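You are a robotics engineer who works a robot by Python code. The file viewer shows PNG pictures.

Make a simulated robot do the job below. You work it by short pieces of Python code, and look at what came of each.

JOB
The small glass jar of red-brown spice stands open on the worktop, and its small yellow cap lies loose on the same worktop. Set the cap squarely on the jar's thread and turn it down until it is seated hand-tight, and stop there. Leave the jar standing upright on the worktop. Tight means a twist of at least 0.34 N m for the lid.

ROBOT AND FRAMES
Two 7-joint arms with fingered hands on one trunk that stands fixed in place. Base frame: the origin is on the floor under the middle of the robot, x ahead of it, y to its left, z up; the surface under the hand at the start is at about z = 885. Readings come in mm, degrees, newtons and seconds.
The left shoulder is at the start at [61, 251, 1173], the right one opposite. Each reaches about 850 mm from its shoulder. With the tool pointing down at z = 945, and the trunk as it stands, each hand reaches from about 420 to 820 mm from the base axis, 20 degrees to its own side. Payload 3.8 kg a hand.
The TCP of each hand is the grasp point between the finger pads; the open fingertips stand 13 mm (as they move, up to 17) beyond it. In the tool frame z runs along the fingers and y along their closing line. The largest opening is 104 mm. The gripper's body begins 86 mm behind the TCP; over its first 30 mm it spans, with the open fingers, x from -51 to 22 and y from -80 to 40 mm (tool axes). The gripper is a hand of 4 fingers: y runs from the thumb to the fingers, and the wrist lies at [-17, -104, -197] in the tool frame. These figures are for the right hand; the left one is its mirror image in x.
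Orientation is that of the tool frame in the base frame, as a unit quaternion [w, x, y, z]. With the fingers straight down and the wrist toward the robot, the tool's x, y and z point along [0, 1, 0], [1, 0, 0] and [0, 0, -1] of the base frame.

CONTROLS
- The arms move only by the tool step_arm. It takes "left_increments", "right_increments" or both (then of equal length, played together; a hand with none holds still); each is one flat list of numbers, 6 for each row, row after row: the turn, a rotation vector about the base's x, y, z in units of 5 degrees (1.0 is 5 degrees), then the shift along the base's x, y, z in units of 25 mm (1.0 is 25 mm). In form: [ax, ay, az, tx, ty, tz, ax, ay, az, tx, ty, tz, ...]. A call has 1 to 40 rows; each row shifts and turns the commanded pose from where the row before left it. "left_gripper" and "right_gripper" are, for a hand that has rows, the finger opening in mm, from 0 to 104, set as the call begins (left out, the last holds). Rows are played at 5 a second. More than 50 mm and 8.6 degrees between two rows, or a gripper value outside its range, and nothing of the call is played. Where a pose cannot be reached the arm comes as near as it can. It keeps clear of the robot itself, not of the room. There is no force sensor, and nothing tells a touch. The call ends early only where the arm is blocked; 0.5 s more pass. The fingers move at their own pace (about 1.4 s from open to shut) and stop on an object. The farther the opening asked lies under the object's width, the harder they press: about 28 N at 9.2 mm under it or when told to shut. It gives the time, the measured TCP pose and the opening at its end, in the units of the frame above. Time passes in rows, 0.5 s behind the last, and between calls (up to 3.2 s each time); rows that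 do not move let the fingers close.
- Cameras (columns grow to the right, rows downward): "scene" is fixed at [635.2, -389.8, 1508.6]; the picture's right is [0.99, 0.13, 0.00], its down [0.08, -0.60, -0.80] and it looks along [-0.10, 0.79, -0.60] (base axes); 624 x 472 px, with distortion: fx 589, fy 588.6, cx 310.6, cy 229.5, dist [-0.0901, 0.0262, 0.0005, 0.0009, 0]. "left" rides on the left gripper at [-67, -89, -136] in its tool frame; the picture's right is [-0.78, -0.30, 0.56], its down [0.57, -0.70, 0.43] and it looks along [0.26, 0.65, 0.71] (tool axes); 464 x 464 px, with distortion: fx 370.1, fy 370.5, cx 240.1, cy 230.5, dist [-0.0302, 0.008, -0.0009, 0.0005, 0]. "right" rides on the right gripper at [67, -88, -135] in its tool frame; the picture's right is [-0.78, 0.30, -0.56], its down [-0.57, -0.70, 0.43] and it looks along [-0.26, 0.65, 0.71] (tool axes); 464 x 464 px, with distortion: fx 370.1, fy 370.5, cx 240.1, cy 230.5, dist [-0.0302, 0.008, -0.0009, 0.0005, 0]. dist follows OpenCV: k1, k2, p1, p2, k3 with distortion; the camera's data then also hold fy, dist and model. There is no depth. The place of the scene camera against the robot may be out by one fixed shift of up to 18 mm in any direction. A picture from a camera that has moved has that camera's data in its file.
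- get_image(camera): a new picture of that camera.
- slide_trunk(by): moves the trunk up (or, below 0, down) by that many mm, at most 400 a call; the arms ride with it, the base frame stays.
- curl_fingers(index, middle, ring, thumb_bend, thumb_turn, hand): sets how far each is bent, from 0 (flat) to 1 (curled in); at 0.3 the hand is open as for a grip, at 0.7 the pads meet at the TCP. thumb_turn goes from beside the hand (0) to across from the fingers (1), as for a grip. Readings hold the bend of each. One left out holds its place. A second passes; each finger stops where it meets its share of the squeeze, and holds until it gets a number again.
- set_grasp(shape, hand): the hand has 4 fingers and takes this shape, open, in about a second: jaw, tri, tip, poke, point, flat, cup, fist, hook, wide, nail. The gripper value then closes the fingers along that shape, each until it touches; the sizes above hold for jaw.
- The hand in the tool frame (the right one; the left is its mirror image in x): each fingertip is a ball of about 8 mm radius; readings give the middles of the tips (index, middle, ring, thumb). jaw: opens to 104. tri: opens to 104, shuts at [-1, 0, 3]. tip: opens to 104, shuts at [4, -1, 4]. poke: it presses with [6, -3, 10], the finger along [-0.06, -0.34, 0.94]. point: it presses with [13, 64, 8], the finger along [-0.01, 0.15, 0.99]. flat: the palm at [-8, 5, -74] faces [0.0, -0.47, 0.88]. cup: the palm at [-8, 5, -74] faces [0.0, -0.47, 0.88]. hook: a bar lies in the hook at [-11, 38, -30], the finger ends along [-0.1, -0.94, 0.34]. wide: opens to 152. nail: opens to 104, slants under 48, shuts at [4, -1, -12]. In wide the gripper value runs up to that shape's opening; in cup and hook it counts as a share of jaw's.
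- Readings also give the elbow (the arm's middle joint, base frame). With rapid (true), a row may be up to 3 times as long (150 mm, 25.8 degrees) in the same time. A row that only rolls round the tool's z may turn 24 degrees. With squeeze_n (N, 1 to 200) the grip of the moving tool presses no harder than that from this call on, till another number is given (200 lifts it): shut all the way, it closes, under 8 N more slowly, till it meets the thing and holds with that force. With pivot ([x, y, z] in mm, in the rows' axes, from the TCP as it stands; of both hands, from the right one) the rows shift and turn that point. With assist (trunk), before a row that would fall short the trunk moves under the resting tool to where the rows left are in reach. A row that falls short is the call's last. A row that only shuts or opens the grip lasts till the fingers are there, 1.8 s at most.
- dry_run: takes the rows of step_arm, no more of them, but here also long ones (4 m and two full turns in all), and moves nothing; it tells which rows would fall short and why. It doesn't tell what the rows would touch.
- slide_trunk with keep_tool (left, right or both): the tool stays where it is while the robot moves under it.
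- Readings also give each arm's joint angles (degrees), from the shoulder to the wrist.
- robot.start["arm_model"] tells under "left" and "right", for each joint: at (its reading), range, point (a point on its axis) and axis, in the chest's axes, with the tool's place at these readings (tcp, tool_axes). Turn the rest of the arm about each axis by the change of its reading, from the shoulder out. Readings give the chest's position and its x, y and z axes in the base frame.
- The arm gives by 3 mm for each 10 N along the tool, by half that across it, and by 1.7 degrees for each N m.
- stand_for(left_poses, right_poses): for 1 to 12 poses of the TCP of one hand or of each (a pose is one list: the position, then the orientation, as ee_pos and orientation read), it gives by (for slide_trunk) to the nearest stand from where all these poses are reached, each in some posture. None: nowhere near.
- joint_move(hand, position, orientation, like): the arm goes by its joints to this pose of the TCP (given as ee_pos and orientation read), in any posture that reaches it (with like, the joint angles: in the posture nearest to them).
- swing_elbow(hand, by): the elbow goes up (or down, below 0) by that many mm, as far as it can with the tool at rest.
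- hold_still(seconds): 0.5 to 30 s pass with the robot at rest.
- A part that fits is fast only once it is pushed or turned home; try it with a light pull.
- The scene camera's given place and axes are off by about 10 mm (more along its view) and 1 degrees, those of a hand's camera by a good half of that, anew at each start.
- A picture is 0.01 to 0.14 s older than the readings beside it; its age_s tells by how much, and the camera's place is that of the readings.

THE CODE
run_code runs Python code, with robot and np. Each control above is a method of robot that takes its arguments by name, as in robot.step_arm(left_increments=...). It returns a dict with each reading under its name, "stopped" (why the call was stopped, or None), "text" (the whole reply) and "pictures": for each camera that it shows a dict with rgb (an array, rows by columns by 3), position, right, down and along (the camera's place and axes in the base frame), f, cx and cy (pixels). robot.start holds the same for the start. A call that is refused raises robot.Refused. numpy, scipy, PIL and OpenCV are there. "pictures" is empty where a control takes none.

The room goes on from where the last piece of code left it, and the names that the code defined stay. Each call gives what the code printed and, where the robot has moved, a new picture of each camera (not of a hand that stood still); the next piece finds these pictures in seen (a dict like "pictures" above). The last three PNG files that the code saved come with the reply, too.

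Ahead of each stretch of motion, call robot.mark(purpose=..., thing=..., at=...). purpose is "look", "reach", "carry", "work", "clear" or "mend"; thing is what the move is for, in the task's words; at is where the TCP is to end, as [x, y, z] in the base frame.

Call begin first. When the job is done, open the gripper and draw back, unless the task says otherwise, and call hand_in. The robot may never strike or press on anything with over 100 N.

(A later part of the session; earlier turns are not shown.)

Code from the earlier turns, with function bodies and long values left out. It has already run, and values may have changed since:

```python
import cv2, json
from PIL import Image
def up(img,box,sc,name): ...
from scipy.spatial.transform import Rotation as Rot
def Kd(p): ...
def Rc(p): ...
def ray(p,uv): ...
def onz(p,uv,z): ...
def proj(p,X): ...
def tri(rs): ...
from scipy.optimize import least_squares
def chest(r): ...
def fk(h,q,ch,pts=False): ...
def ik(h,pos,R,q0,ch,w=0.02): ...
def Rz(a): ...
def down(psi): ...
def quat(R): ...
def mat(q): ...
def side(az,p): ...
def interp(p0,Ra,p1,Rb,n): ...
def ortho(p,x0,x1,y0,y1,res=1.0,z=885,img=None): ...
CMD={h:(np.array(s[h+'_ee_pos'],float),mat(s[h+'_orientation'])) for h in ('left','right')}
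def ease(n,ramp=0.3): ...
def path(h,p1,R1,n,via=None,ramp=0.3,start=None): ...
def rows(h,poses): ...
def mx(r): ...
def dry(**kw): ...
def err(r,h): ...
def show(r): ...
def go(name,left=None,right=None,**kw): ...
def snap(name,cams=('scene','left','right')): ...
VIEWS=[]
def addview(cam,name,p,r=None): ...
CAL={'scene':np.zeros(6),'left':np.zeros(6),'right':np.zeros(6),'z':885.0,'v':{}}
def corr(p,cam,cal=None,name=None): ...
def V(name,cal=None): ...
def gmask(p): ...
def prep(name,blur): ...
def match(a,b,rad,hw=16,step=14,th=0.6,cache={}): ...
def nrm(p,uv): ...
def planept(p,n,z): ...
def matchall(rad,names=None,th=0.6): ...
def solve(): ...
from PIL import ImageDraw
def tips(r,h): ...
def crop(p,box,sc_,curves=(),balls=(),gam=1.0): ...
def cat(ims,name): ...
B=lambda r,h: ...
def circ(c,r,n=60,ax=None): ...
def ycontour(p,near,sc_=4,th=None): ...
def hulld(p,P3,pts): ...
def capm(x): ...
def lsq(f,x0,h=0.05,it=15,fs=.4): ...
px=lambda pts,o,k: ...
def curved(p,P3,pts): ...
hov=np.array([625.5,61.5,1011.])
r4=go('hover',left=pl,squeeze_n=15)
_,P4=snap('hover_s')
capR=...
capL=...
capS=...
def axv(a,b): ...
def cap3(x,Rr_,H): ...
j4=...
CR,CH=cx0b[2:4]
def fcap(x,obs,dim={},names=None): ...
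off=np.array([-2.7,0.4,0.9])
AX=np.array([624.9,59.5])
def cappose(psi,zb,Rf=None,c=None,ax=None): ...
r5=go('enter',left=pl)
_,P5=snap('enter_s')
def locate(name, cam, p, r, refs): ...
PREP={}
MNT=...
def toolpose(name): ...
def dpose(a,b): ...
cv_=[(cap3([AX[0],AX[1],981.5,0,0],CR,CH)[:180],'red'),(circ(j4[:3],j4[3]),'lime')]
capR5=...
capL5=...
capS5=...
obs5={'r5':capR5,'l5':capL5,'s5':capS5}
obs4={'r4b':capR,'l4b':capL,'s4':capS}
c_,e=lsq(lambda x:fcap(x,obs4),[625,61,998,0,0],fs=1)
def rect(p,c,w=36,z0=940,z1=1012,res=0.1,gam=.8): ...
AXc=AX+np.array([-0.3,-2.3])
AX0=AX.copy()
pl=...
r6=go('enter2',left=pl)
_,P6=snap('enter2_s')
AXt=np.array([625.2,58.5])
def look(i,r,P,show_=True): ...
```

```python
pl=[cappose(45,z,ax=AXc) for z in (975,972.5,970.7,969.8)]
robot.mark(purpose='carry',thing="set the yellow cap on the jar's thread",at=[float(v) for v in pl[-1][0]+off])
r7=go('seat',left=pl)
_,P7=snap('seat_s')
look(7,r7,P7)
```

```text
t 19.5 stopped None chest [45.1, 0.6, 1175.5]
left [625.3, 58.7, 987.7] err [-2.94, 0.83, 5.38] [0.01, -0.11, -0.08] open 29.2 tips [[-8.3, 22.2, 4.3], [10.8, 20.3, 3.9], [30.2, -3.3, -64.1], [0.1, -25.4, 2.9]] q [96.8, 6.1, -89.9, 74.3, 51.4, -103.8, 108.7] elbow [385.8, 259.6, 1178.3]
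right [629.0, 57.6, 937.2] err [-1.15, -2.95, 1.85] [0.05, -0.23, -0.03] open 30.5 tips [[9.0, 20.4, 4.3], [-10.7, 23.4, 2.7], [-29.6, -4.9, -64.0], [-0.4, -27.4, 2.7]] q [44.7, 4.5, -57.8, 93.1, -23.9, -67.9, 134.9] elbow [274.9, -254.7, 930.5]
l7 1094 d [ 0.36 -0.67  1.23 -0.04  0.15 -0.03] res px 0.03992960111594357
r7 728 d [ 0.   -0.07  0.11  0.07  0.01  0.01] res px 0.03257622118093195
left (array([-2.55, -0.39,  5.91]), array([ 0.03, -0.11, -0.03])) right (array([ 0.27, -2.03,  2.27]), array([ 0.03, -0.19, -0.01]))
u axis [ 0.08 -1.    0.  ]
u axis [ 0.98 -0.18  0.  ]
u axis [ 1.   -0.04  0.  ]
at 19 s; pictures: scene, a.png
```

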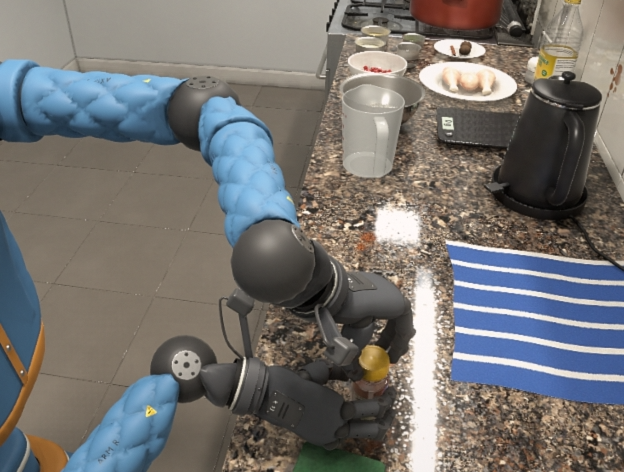

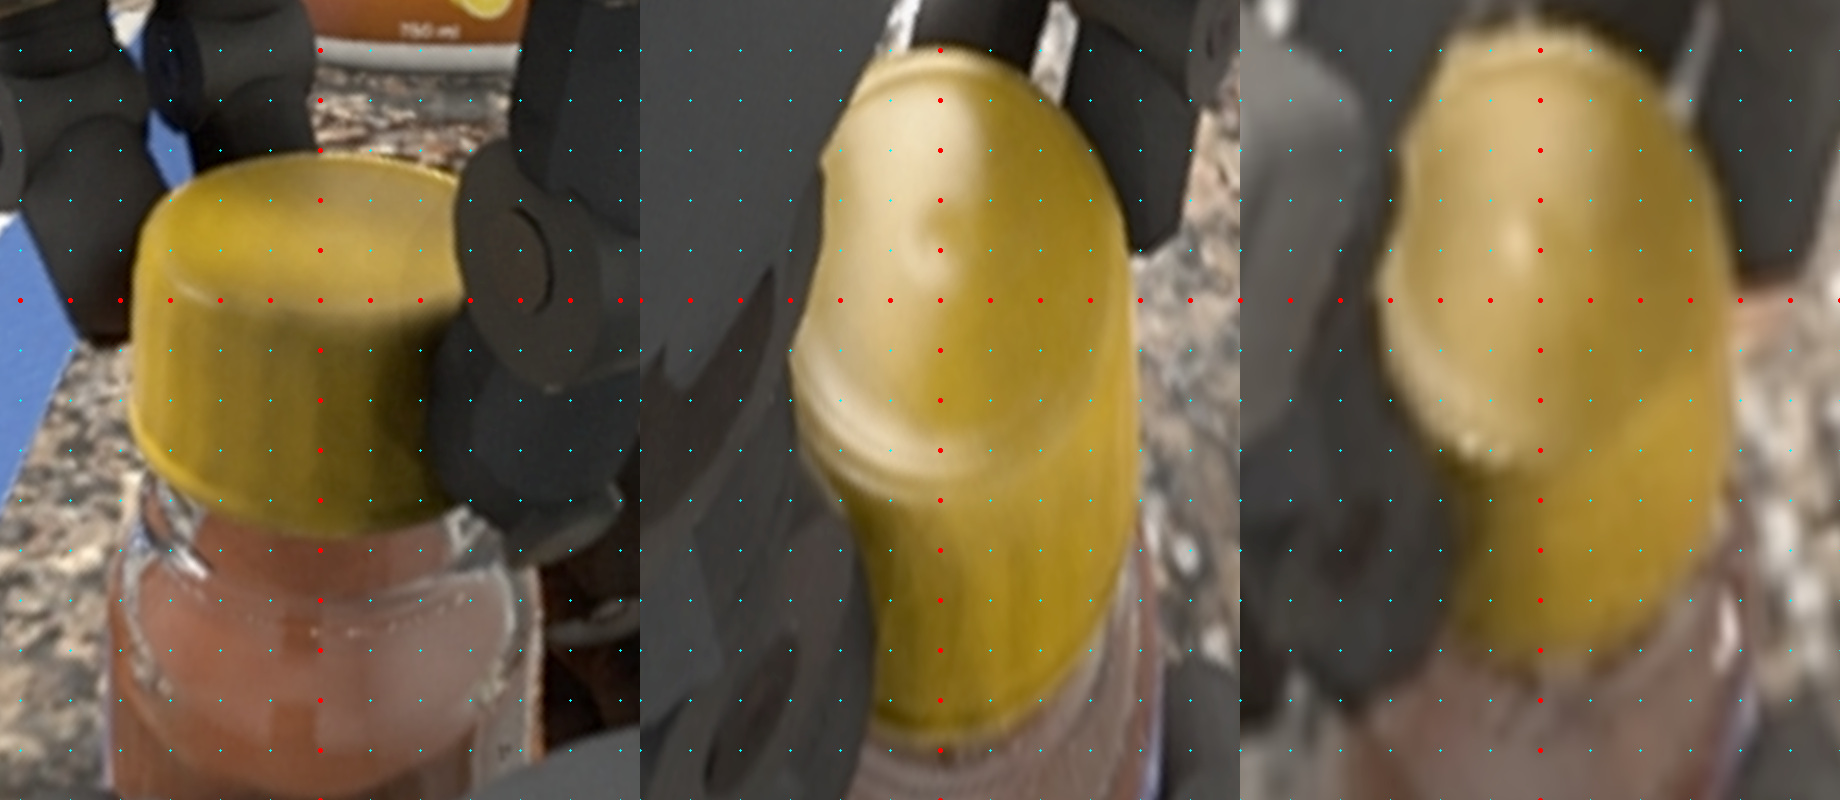

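```python
PIV=np.array([627.5,57.6])
def spin(dpsi,n,dz=0,zfirst=0,piv=None,shift=(0,0),ramp=0.15,start=None):
    p0,Ra=start or CMD['left'];c=np.r_[PIV if piv is None else piv,0];out=[]
    for k,t in enumerate(ease(n,ramp)):
        Q=Rz(dpsi*t);u=min(1,(k+1)/3)
        out.append((c+Q@(p0-c)+np.array([shift[0]*t,shift[1]*t,dz*t+zfirst*u]),Q@Ra))
    return out
pl=spin(-135,19,dz=-1.0,zfirst=1.6)
dry(left=pl)
robot.mark(purpose='work',thing='turn the yellow cap clockwise down the thread',at=[float(v) for v in pl[-1][0]+off])
r8=go('turn1',left=pl)
_,P8=snap('turn1_s')
look(8,r8,P8)
```

```text
{'left_increments': (np.float64(8.0), np.float64(0.5))}
every row is in reach
left fingertips at the last pose, as now bent (base frame): [[615.0, 34.0, 982.0], [635.0, 35.0, 981.0], [656.0, 65.0, 1047.0], [624.0, 82.0, 979.0]]
t 23.5 stopped None chest [45.3, -0.1, 1173.3]
left [624.8, 57.1, 986.2] err [-2.37, 0.21, 3.28] [-0.18, -0.25, 0.12] open 29.0 tips [[-9.3, 20.7, 3.8], [10.8, 20.3, 3.9], [30.2, -3.3, -64.1], [0.1, -25.4, 2.9]] q [90.2, 16.0, -73.9, 50.9, 111.2, -75.8, -58.4] elbow [376.4, 314.0, 1149.8]
right [629.1, 57.7, 936.6] err [-1.05, -2.85, 1.25] [-0.04, -0.26, -0.09] open 29.7 tips [[9.0, 20.4, 4.3], [-10.7, 23.4, 2.7], [-29.6, -4.9, -64.0], [0.3, -28.5, 3.4]] q [44.7, 4.6, -57.8, 93.4, -23.9, -68.2, 134.7] elbow [276.5, -250.1, 928.7]
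l8 231 d [ 0.12 -0.51  0.82 -0.61 -0.54 -0.71] res px 0.061392428074526606
r8 873 d [-0.78  0.7   0.87  0.04 -0.    0.02] res px 0.03768138746909244
left (array([-2.3 ,  1.47,  3.84]), array([-0.34, -0.21,  1.26])) right (array([ 0.24, -1.95,  1.82]), array([-0.14, -0.2 , -0.06]))
u axis [ 0.07 -1.    0.  ]
u axis [-0.81 -0.59  0.  ]
u axis [ 1.   -0.04  0.  ]
at 23 s; pictures: scene, left, a.png
```

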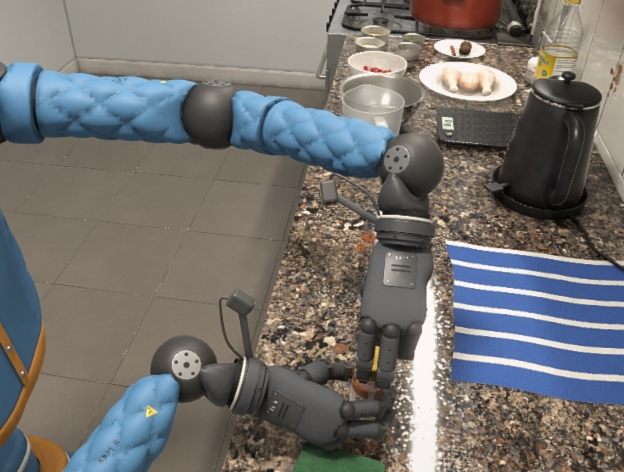

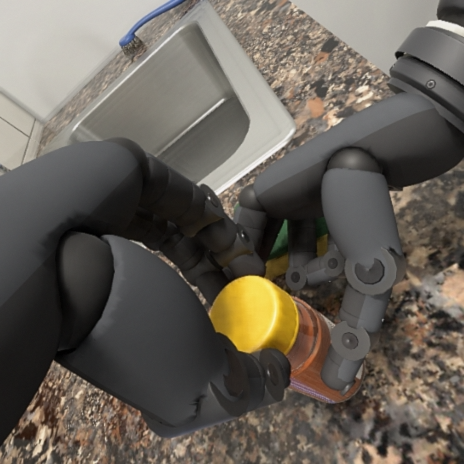

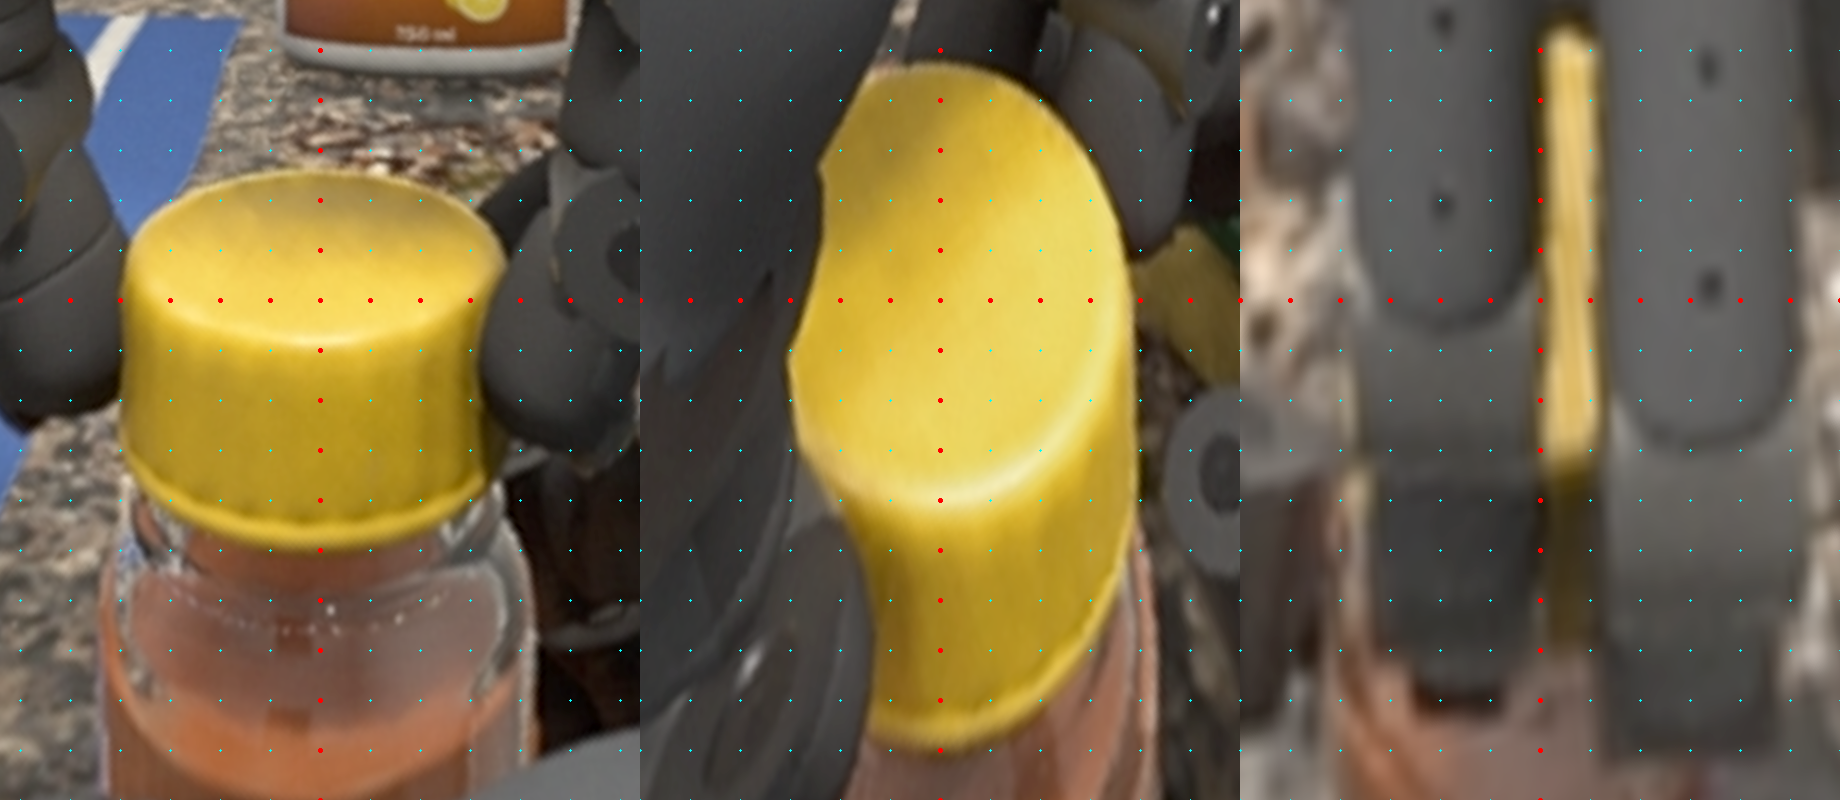

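```python
pl=[CMD['left']]*2+spin(135,18,zfirst=1.6,ramp=0.12)
print(mx(rows('left',pl)))
robot.mark(purpose='work',thing='take a fresh grip on the yellow cap for the next turn',at=[float(v) for v in pl[-1][0]+off])
r9=go('back1',left=pl,left_gripper=52)
_,P9=snap('back1_s')
look(9,r9,P9)
```

```text
(np.float64(8.2), np.float64(0.5))
t 28.9 stopped None chest [46.4, -0.3, 1173.8]
left [625.1, 57.1, 985.8] err [-3.14, -0.77, 1.28] [0.09, 0.11, 0.07] open 51.9 tips [[-9.8, 34.6, 3.7], [11.4, 34.2, 4.2], [29.9, -6.9, -53.7], [0.3, -35.1, 3.4]] q [99.7, 6.0, -94.4, 74.2, 55.9, -101.3, 110.7] elbow [384.1, 255.8, 1190.6]
right [628.9, 57.8, 937.1] err [-1.25, -2.75, 1.75] [0.05, -0.4, 0.07] open 29.7 tips [[9.0, 20.4, 4.3], [-10.7, 23.4, 2.7], [-29.6, -4.9, -64.0], [0.3, -28.5, 3.4]] q [45.1, 4.9, -58.4, 93.2, -23.7, -68.1, 135.5] elbow [276.7, -255.1, 932.0]
l9 1089 d [-0.75  0.16 -0.52 -0.02 -0.01  0.04] res px 0.039036926037653075
r9 755 d [-1.76 -0.31 -1.34  0.1   0.06 -0.08] res px 0.03753587021709848
left (array([-2.85, -0.27,  2.27]), array([0.15, 0.04, 0.05])) right (array([ 0.03, -1.93,  2.31]), array([ 0.03, -0.26,  0.06]))
u axis [ 0.08 -1.    0.  ]
u axis [ 0.98 -0.18  0.  ]
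u axis [ 1.   -0.04  0.  ]
at 29 s; pictures: scene, left, a.png
```

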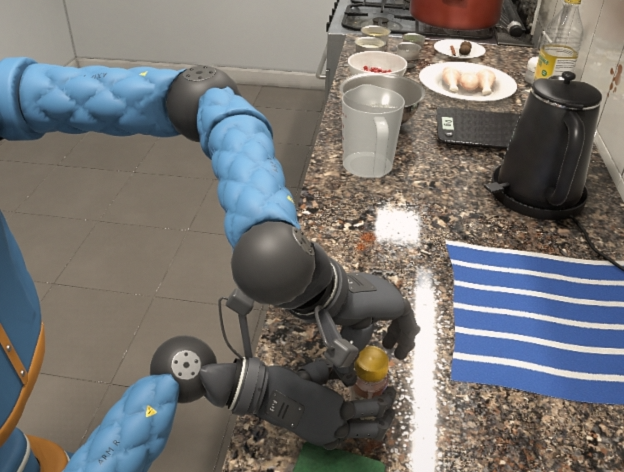

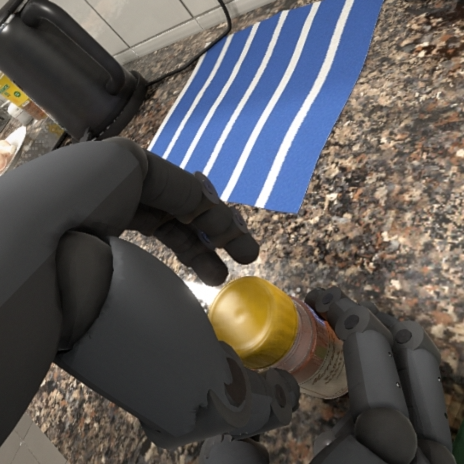

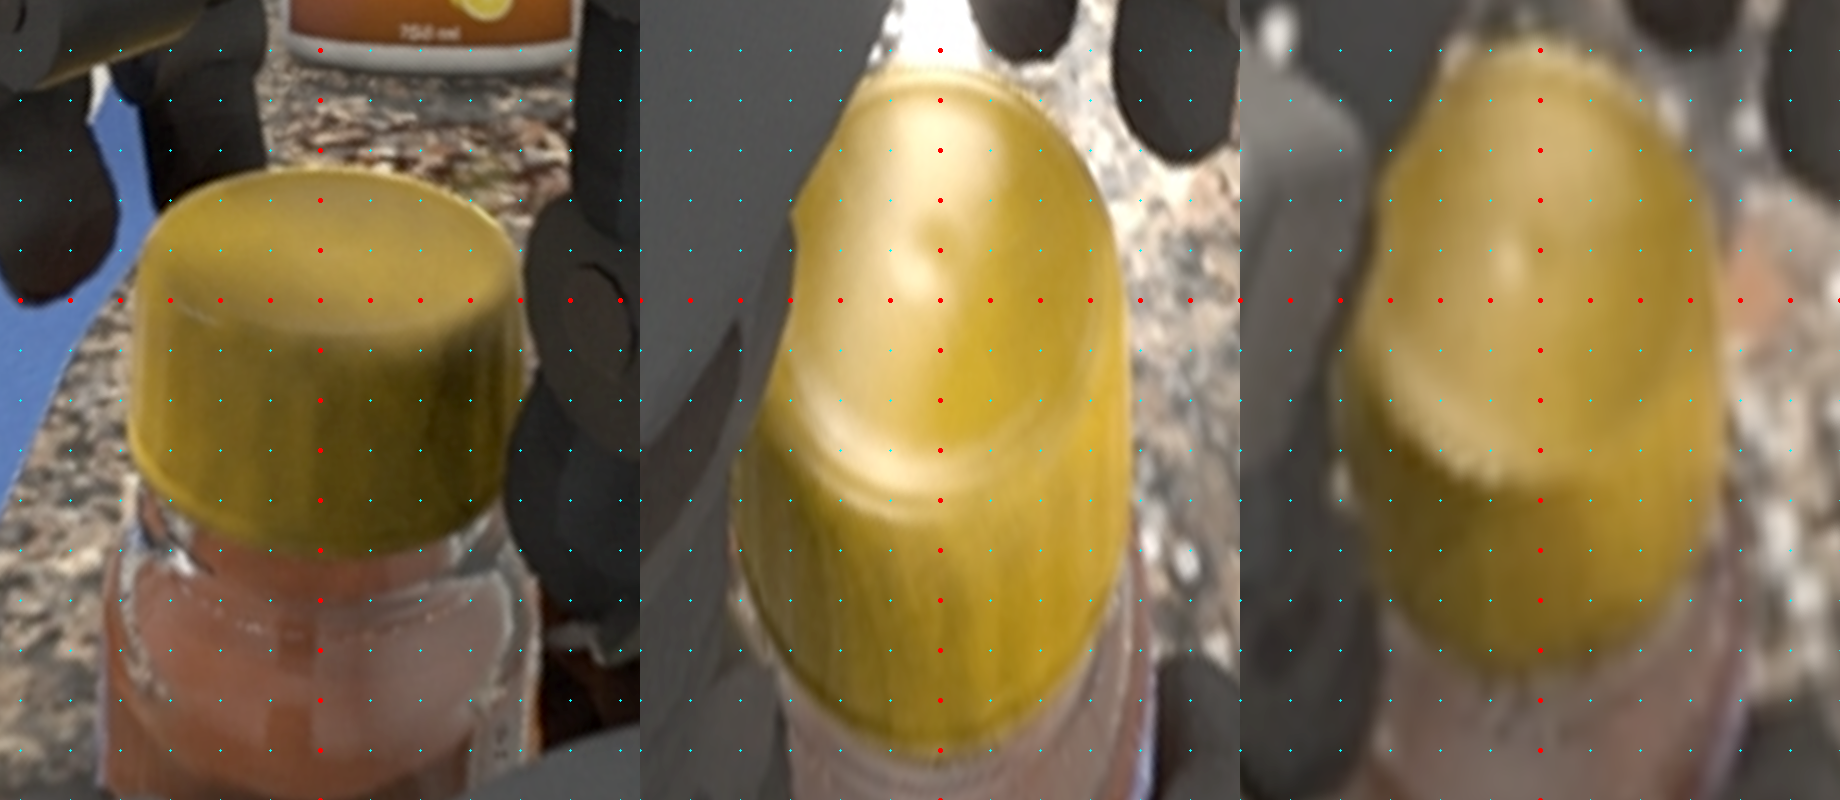

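```python
pl=[CMD['left']]*2+spin(-135,18,dz=-1.5,zfirst=-0.4,ramp=0.12)
robot.mark(purpose='work',thing='turn the yellow cap clockwise down the thread',at=[float(v) for v in pl[-1][0]+off])
r10=go('turn2',left=pl,left_gripper=0,squeeze_n=12)
_,P10=snap('turn2_s')
look(10,r10,P10)
```

```text
t 34.4 stopped None chest [46.8, 1.3, 1173.6]
left [624.8, 57.6, 985.0] err [-2.37, 0.71, 2.38] [-0.17, 0.12, 0.79] open 29.7 tips [[-9.5, 21.8, 3.2], [10.3, 20.6, 4.4], [30.3, -5.4, -64.1], [-4.4, -26.2, 3.5]] q [90.4, 16.4, -74.8, 51.6, 111.8, -74.9, -57.7] elbow [378.2, 317.3, 1146.6]
right [628.7, 57.3, 937.2] err [-1.45, -3.25, 1.85] [-0.04, -0.02, -0.46] open 29.3 tips [[8.2, 20.0, 3.5], [-10.2, 21.6, 2.3], [-29.6, -4.9, -64.0], [0.3, -28.5, 3.4]] q [45.1, 4.6, -58.2, 93.5, -23.9, -69.2, 135.3] elbow [277.6, -251.1, 925.2]
l10 240 d [-1.32  1.65 -0.01  0.05 -0.04  0.01] res px 0.06788738680830875
r10 896 d [-1.21  0.44 -0.27 -0.   -0.04  0.01] res px 0.038362669043600306
left (array([-2.95,  1.06,  1.98]), array([-0.33, -0.09,  0.87])) right (array([-0.15, -2.49,  2.33]), array([-0.09, -0.08, -0.6 ]))
u axis [ 0.07 -1.    0.  ]
u axis [-0.81 -0.59  0.  ]
u axis [ 1.   -0.04  0.  ]
at 34 s; pictures: scene, left, a.png
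```

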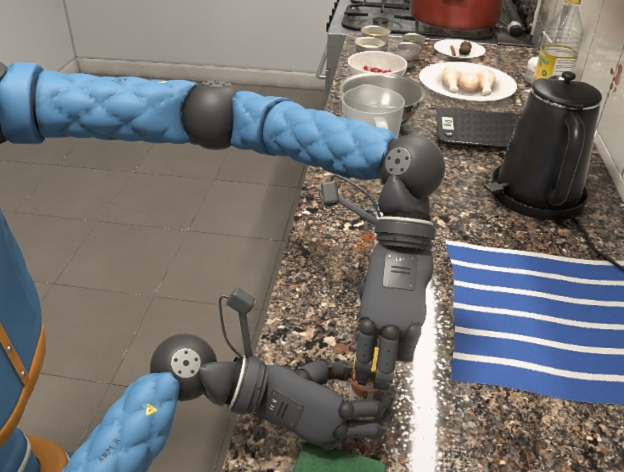

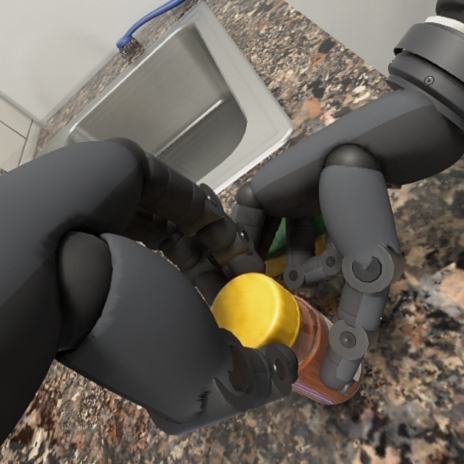

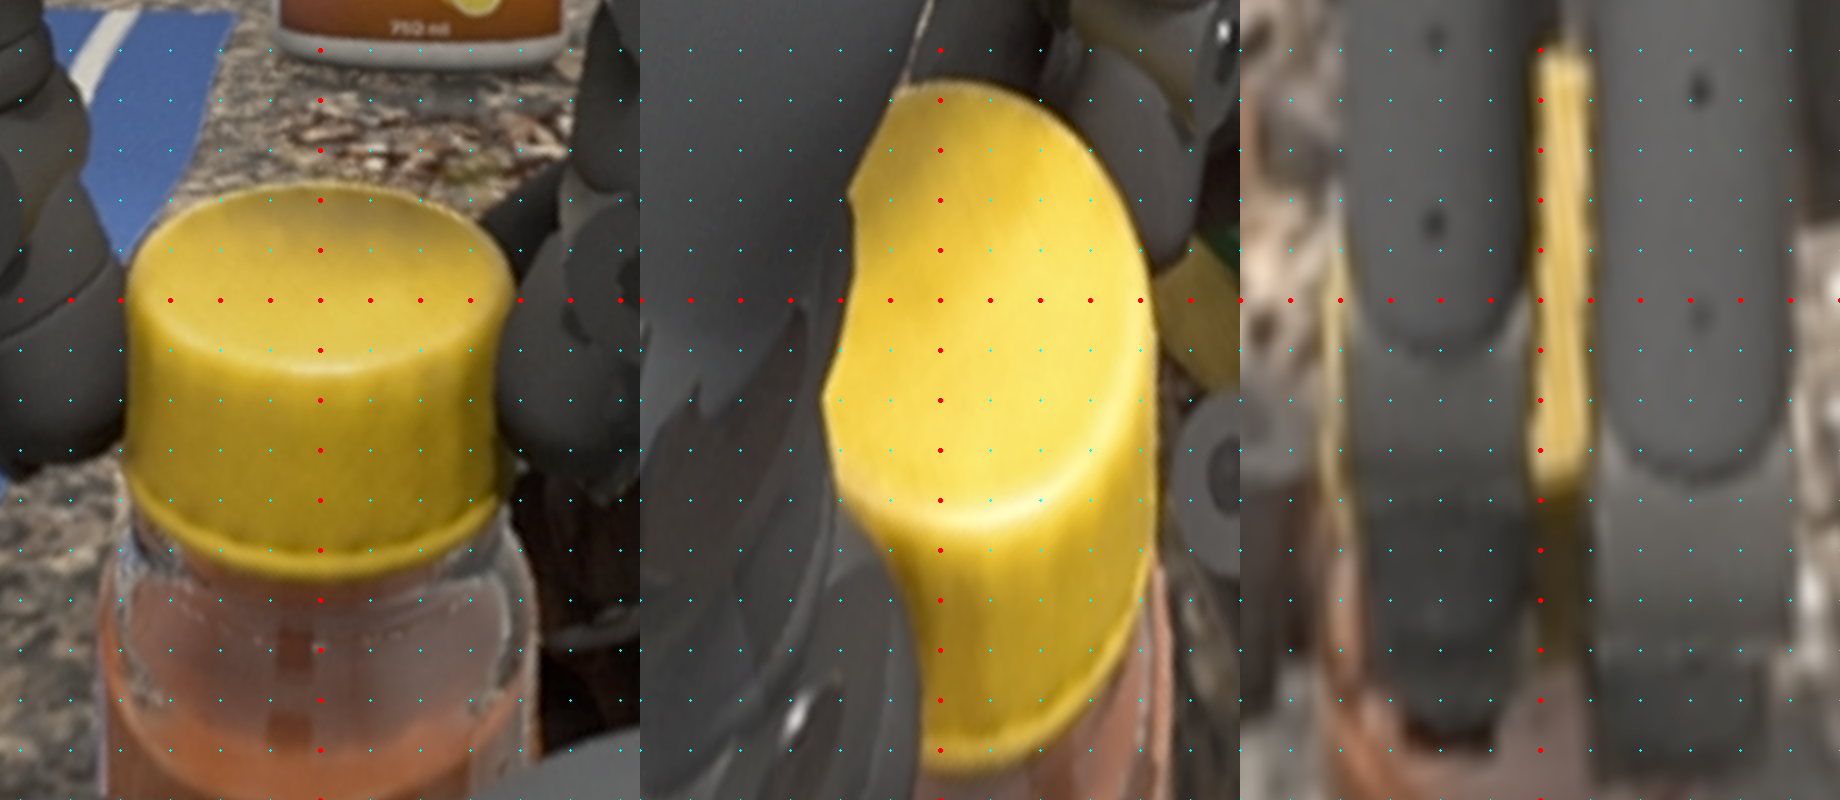

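```python
def relrot(pa,pb,mask=None):
    # rotation between two nearly equal views, from far and near still features (5-point-free: small-motion fit with plane depth)
    ga=cv2.cvtColor(np.asarray(pa['rgb']),cv2.COLOR_RGB2GRAY);gb=cv2.cvtColor(np.asarray(pb['rgb']),cv2.COLOR_RGB2GRAY)
    m=cv2.erode(gmask(pa),np.ones((11,11)))
    if mask is not None:m=m&mask
    f=cv2.goodFeaturesToTrack(ga,600,0.01,6,mask=m)
    g,st,_=cv2.calcOpticalFlowPyrLK(ga,gb,f,None,winSize=(15,15),maxLevel=3)
    f2,st2,_=cv2.calcOpticalFlowPyrLK(gb,ga,g,None,winSize=(15,15),maxLevel=3)
    ok=(st[:,0]>0)&(np.linalg.norm(f2-f,axis=2)[:,0]<0.2)
    W=planept(pa,nrm(pa,f[ok,0]),CAL['z']);N=g[ok,0]
    k=(W[:,0]>500)&(W[:,0]<1000)&(np.abs(W[:,1])<900);W,N=W[k],N[k]
    def mk(d):
        q=dict(pa);q['position']=pa['position']+d[:3];R=Rot.from_rotvec(np.radians(d[3:])).as_matrix()@Rc(pa);q['right'],q['down'],q['along']=R.T;return q
    o=least_squares(lambda d:(proj(mk(d),W)-N).ravel()/0.15,np.zeros(6),loss='cauchy')
    return o.x,len(W),round(np.median(np.abs(o.fun))*.15,3)
L8=corr(P8['left'],'left')
print('left 8->10',relrot(L8,P10['left']))
print('left 6->9',relrot(V('l6'),P9['left']))
for i,P in ((4,P4),(6,P6),(7,P7),(8,P8),(10,P10)):print('right 9->',i,relrot(V('r9'),P['right']))
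for nm,P,pose in (('8',P8,None),('10',P10,None)):
    print(nm,'given camera yaw',np.degrees(Rot.from_matrix(Rc(P['left'])@MNT['left'][1].T@CMD['left'][1].T).as_rotvec()))
cat([crop(L8,(200,255,370,415),5),crop(V('l10'),(200,255,370,415),5)],'a.png')
cat([rect(V(n),AXt,w=26,z0=940,z1=1005,res=.11,gam=1) for n in ('r7','r8','r9','r10')],'b.png')
up(P10['right']['rgb'],(0,0,464,464),2,'c.png')
```

```text
left 8->10 (array([ 0.51,  0.28, -1.7 , -0.02,  0.19, -0.41]), 447, np.float64(0.112))
left 6->9 (array([ 0.88, -0.17, -4.68,  0.05,  0.07,  0.19]), 325, np.float64(0.115))
right 9-> 4 (array([ 0.14,  0.15,  0.08, -0.04,  0.04, -0.01]), 355, np.float64(0.093))
right 9-> 6 (array([ 0.17,  0.1 ,  0.1 , -0.03,  0.06,  0.  ]), 459, np.float64(0.029))
right 9-> 7 (array([ 0.34,  0.18,  0.19, -0.01,  0.08, -0.09]), 436, np.float64(0.12))
right 9-> 8 (array([ 0.3 ,  0.72, -0.31, -0.18,  0.06, -0.13]), 250, np.float64(0.111))
right 9-> 10 (array([ 0.07,  1.33,  0.43, -0.11,  0.17, -0.64]), 245, np.float64(0.109))
8 given camera yaw [-0.34 -0.19  0.18]
10 given camera yaw [-0.27 -0.06  0.89]
u axis [ 0.08 -1.    0.  ]
u axis [ 0.07 -1.    0.  ]
u axis [ 0.08 -1.    0.  ]
u axis [ 0.07 -1.    0.  ]
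at 34 s; pictures: a.png, b.png, c.png
```

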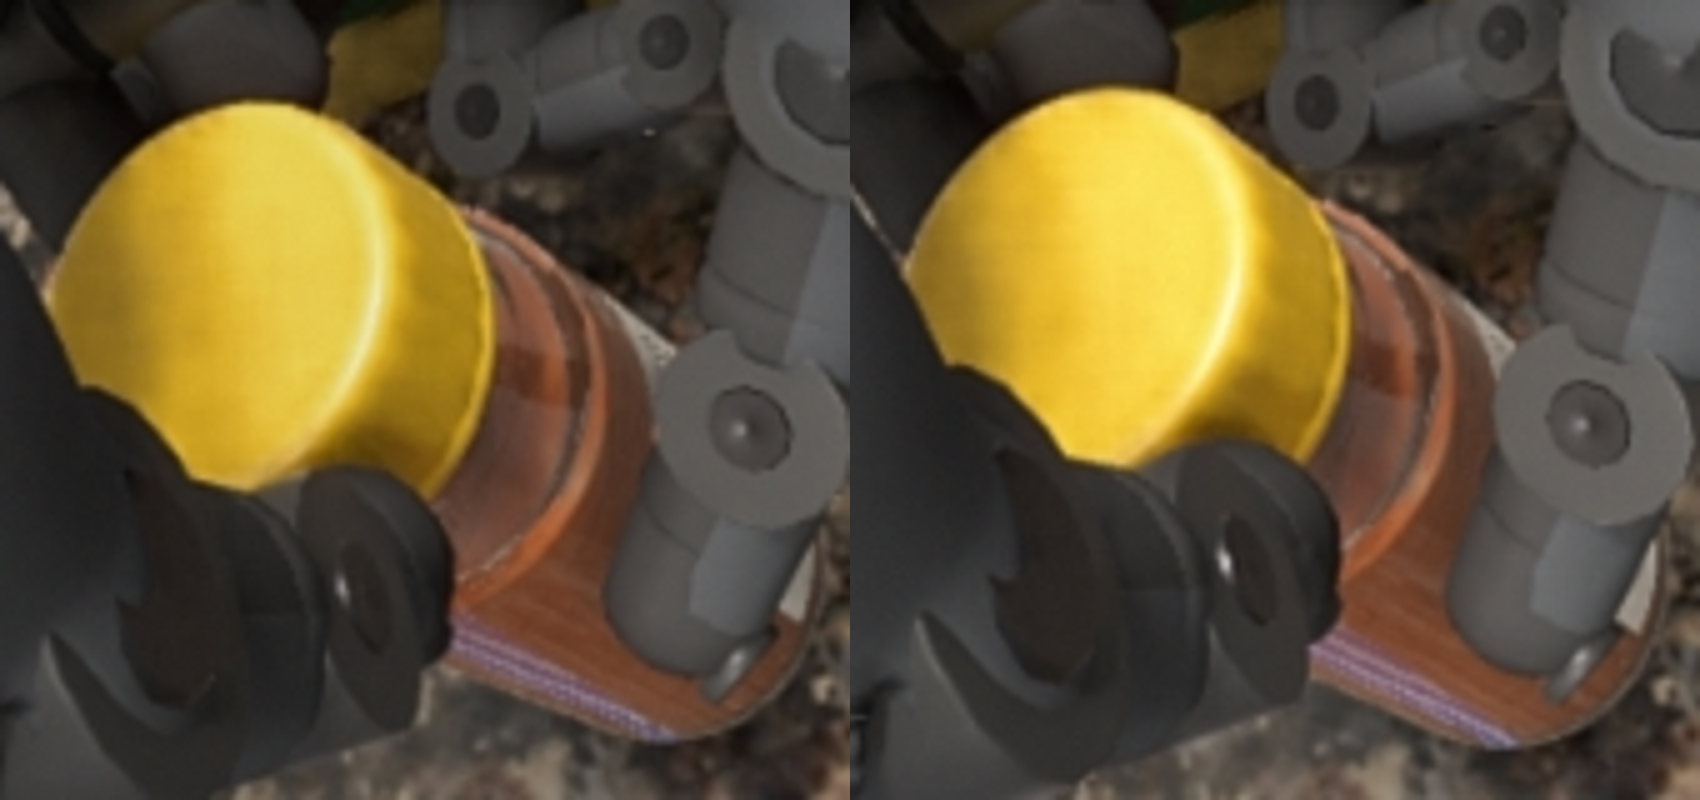

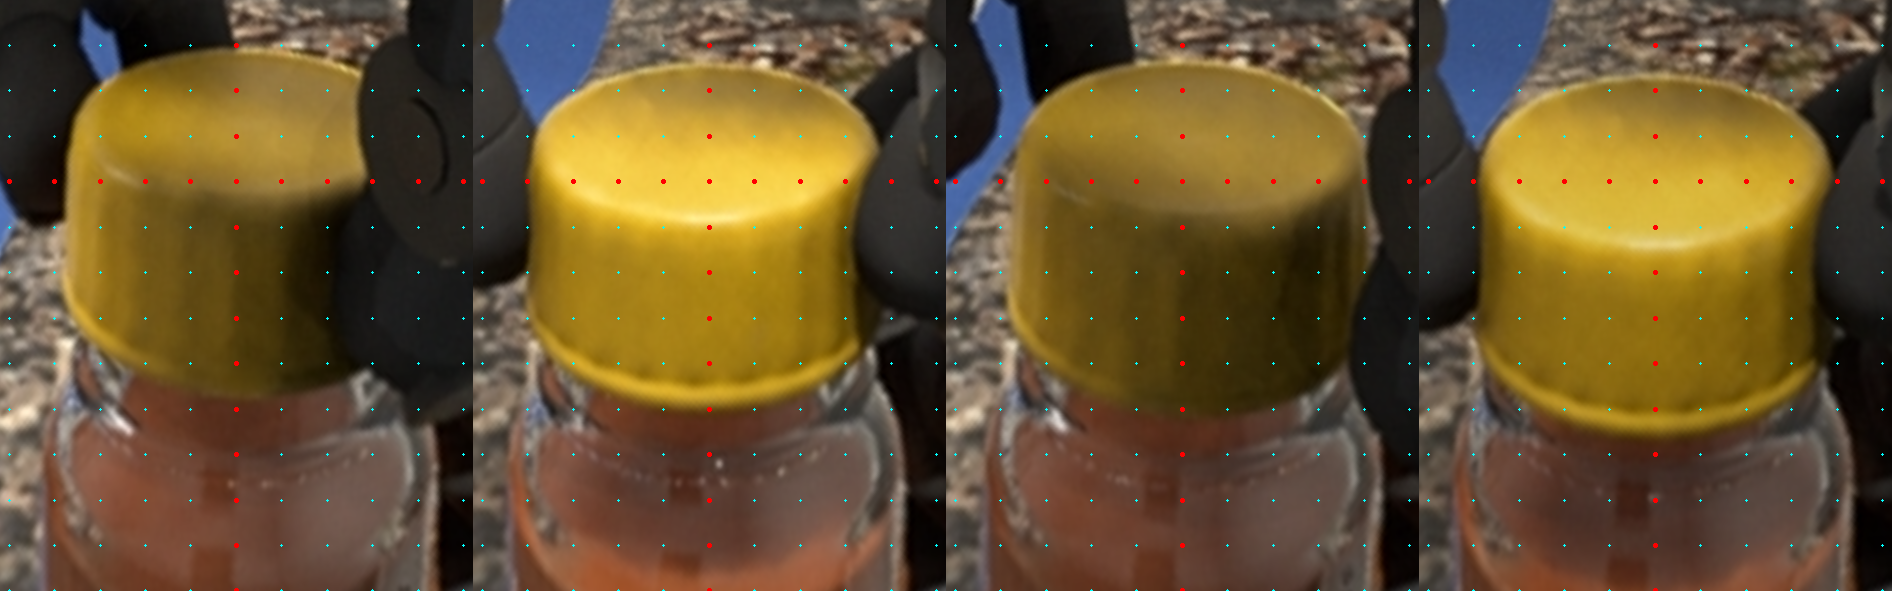

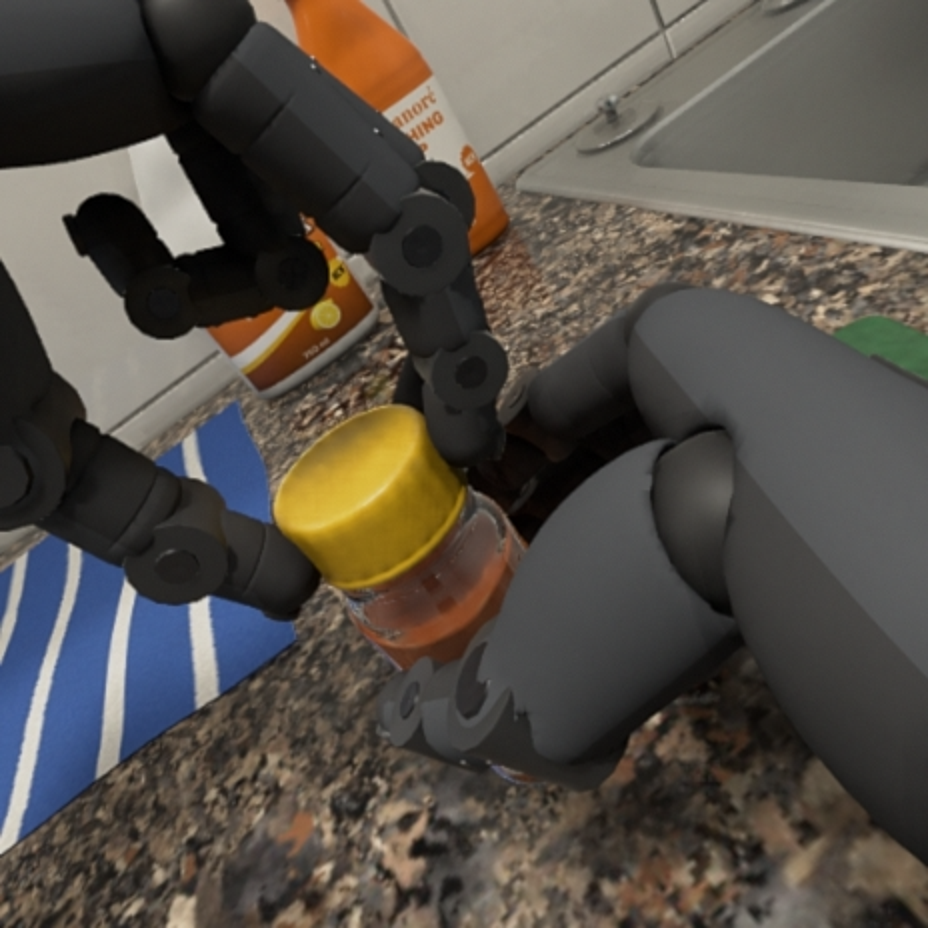

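```python
print([ (k,P['left']['age_s'],P['right']['age_s']) for k,P in ((7,P7),(8,P8),(9,P9),(10,P10))])
_,P11=snap('still_s')
print('left 10->11',relrot(V('l10'),P11['left']),P11['left']['position'],P10['left']['position'])
print('right 10->11',relrot(V('r10'),P11['right']))
print('right 9->11',relrot(V('r9'),P11['right']))
print('left 8->11',relrot(L8,P11['left']))
def blend(a,b,name):
    ga=np.asarray(a).mean(2);gb=np.asarray(b).mean(2)
    return Image.fromarray(np.stack([ga,gb,gb],2).astype(np.uint8)).resize((ga.shape[1]*2,ga.shape[0]*2),Image.BICUBIC)
cat([blend(P8['left']['rgb'],P11['left']['rgb'],''),blend(P10['left']['rgb'],P11['left']['rgb'],'')],'a.png')
blend(P8['scene']['rgb'],P11['scene']['rgb'],'').save('b.png')
```

```text
[(7, 0.106, 0.103), (8, 0.108, 0.104), (9, 0.11, 0.106), (10, 0.112, 0.108)]
left 10->11 (array([-0.  ,  0.  , -0.01, -0.  , -0.  , -0.  ]), 541, np.float64(0.02)) [ 557.9  154.1 1116.5] [ 557.9  154.1 1116.5]
right 10->11 (array([-0.02,  0.07,  0.11, -0.02,  0.02, -0.01]), 518, np.float64(0.138))
right 9->11 (array([ 0.06,  1.43,  0.56, -0.13,  0.19, -0.66]), 241, np.float64(0.095))
left 8->11 (array([ 0.52,  0.27, -1.69, -0.02,  0.19, -0.41]), 446, np.float64(0.097))
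at 34 s; pictures: a.png, b.png
```

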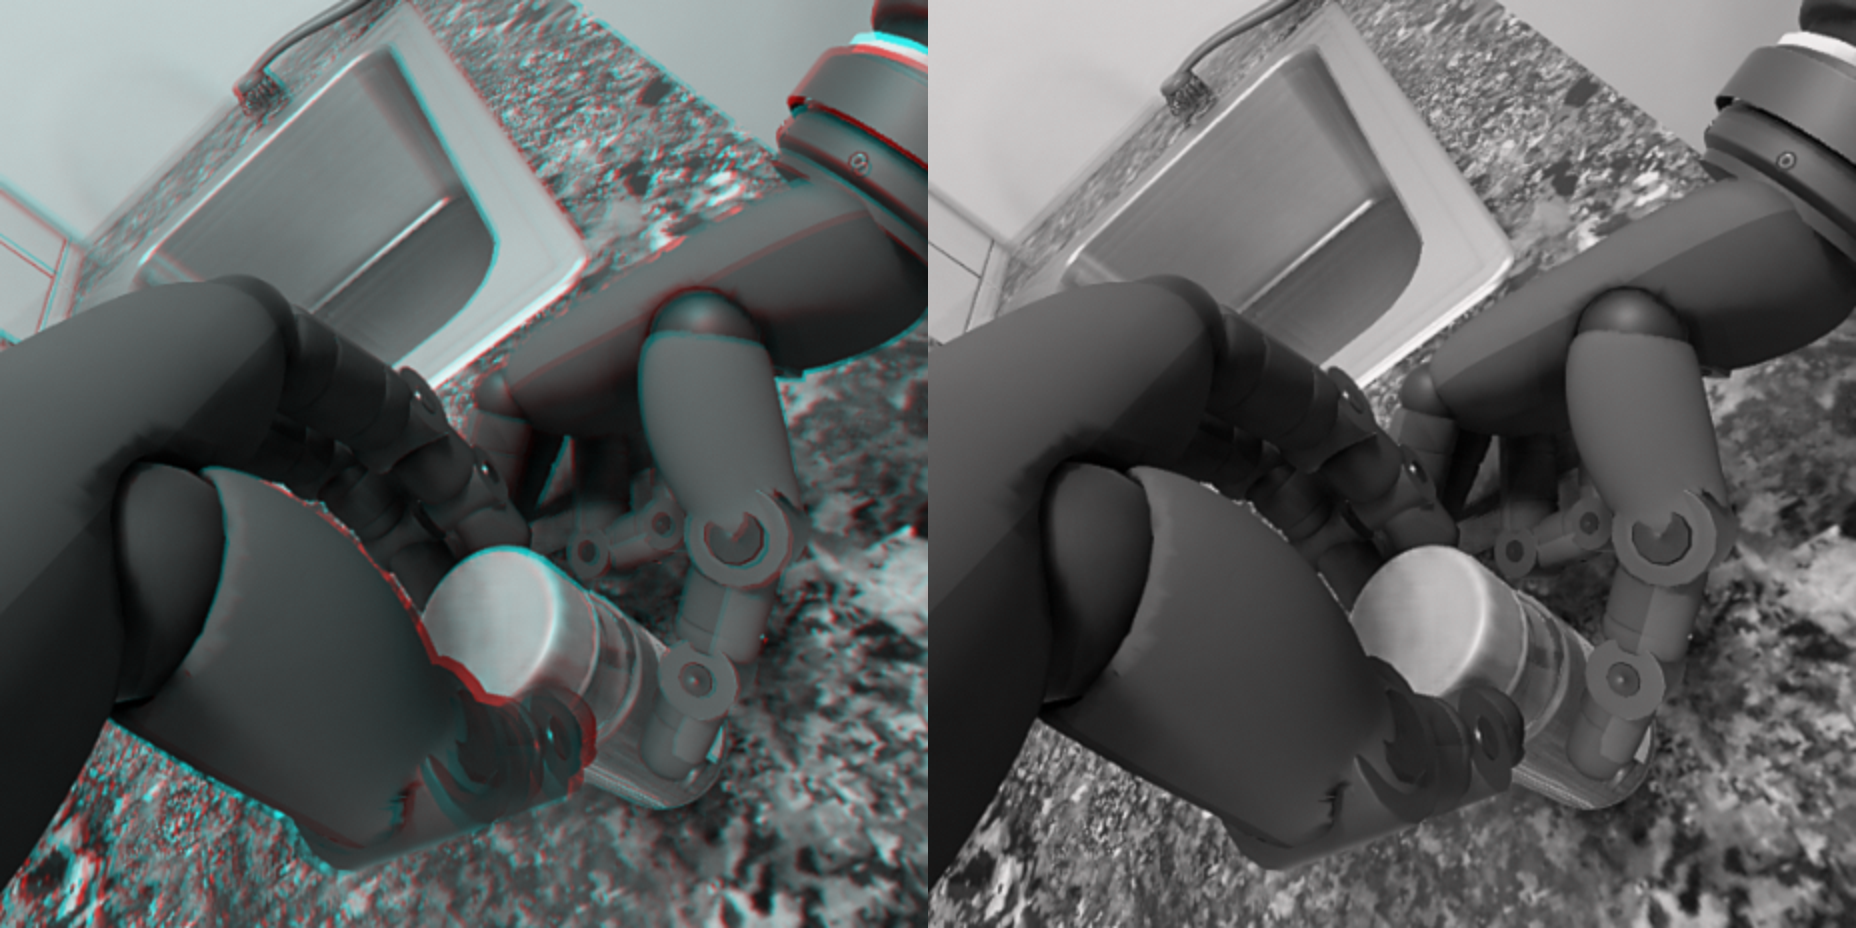

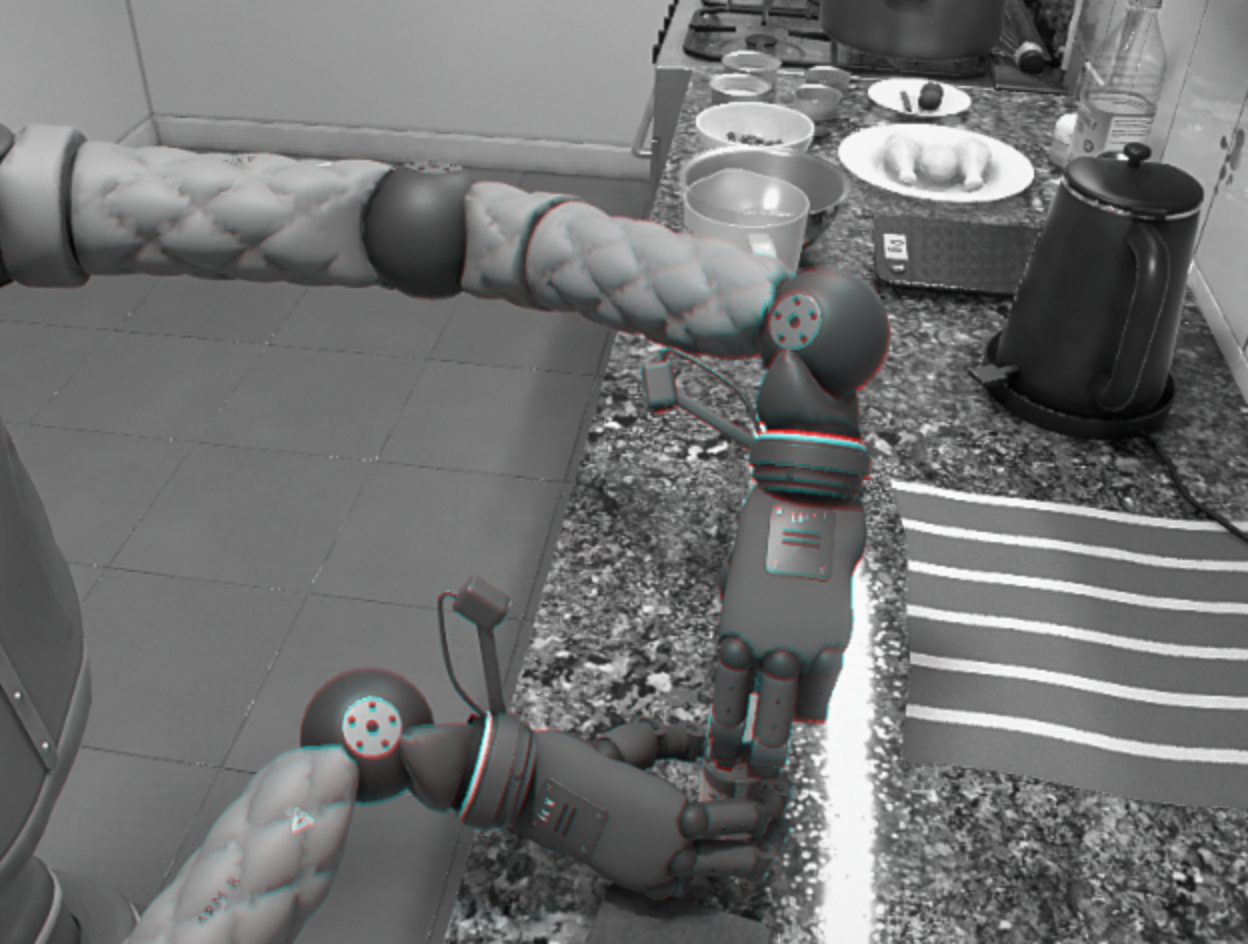

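```python
pl=[CMD['left']]+spin(-7,4,ramp=0.3)
robot.mark(purpose='work',thing='snug the yellow cap hand-tight',at=[float(v) for v in pl[-1][0]+off])
r12=go('snug',left=pl,squeeze_n=15)
_,P12=snap('snug_s')
look(12,r12,P12)
print('right 9->12',relrot(V('r9'),P12['right']))
print('given camera yaw',np.degrees(Rot.from_matrix(Rc(P12['left'])@MNT['left'][1].T@CMD['left'][1].T).as_rotvec()))
```

```text
t 35.8 stopped None chest [46.8, 1.2, 1173.6]
left [625.8, 58.2, 984.7] err [-1.29, 1.27, 2.08] [0.09, 0.35, 0.79] open 30.4 tips [[-9.5, 21.8, 3.2], [11.6, 20.6, 3.5], [30.3, -5.4, -64.1], [-3.2, -26.8, 2.7]] q [91.2, 11.6, -73.7, 41.9, 113.1, -81.8, -67.4] elbow [381.5, 289.1, 1152.2]
right [629.4, 57.3, 936.6] err [-0.75, -3.25, 1.25] [0.02, -0.1, -0.72] open 29.3 tips [[8.2, 20.0, 3.5], [-10.2, 21.6, 2.3], [-29.6, -4.9, -64.0], [0.7, -29.3, 2.3]] q [45.1, 4.4, -58.2, 93.2, -24.1, -69.3, 135.5] elbow [274.8, -249.8, 931.6]
l12 212 d [ 0.53  1.39  0.76 -0.07 -0.15 -0.01] res px 0.06450899632766038
r12 847 d [-0.9   0.43  0.05 -0.05  0.02  0.01] res px 0.03813869406821624
left (array([-2.36,  0.83,  1.75]), array([0.17, 0.27, 0.95])) right (array([ 0.43, -2.53,  1.79]), array([-0.08, -0.03, -0.85]))
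u axis [ 0.06 -1.    0.  ]
u axis [-0.88 -0.48  0.  ]
u axis [ 1.   -0.04  0.  ]
right 9->12 (array([ 0.75,  2.02,  0.07, -0.11,  0.23, -0.91]), 249, np.float64(0.07))
given camera yaw [0.22 0.38 0.83]
at 36 s; pictures: scene, left, a.png
```

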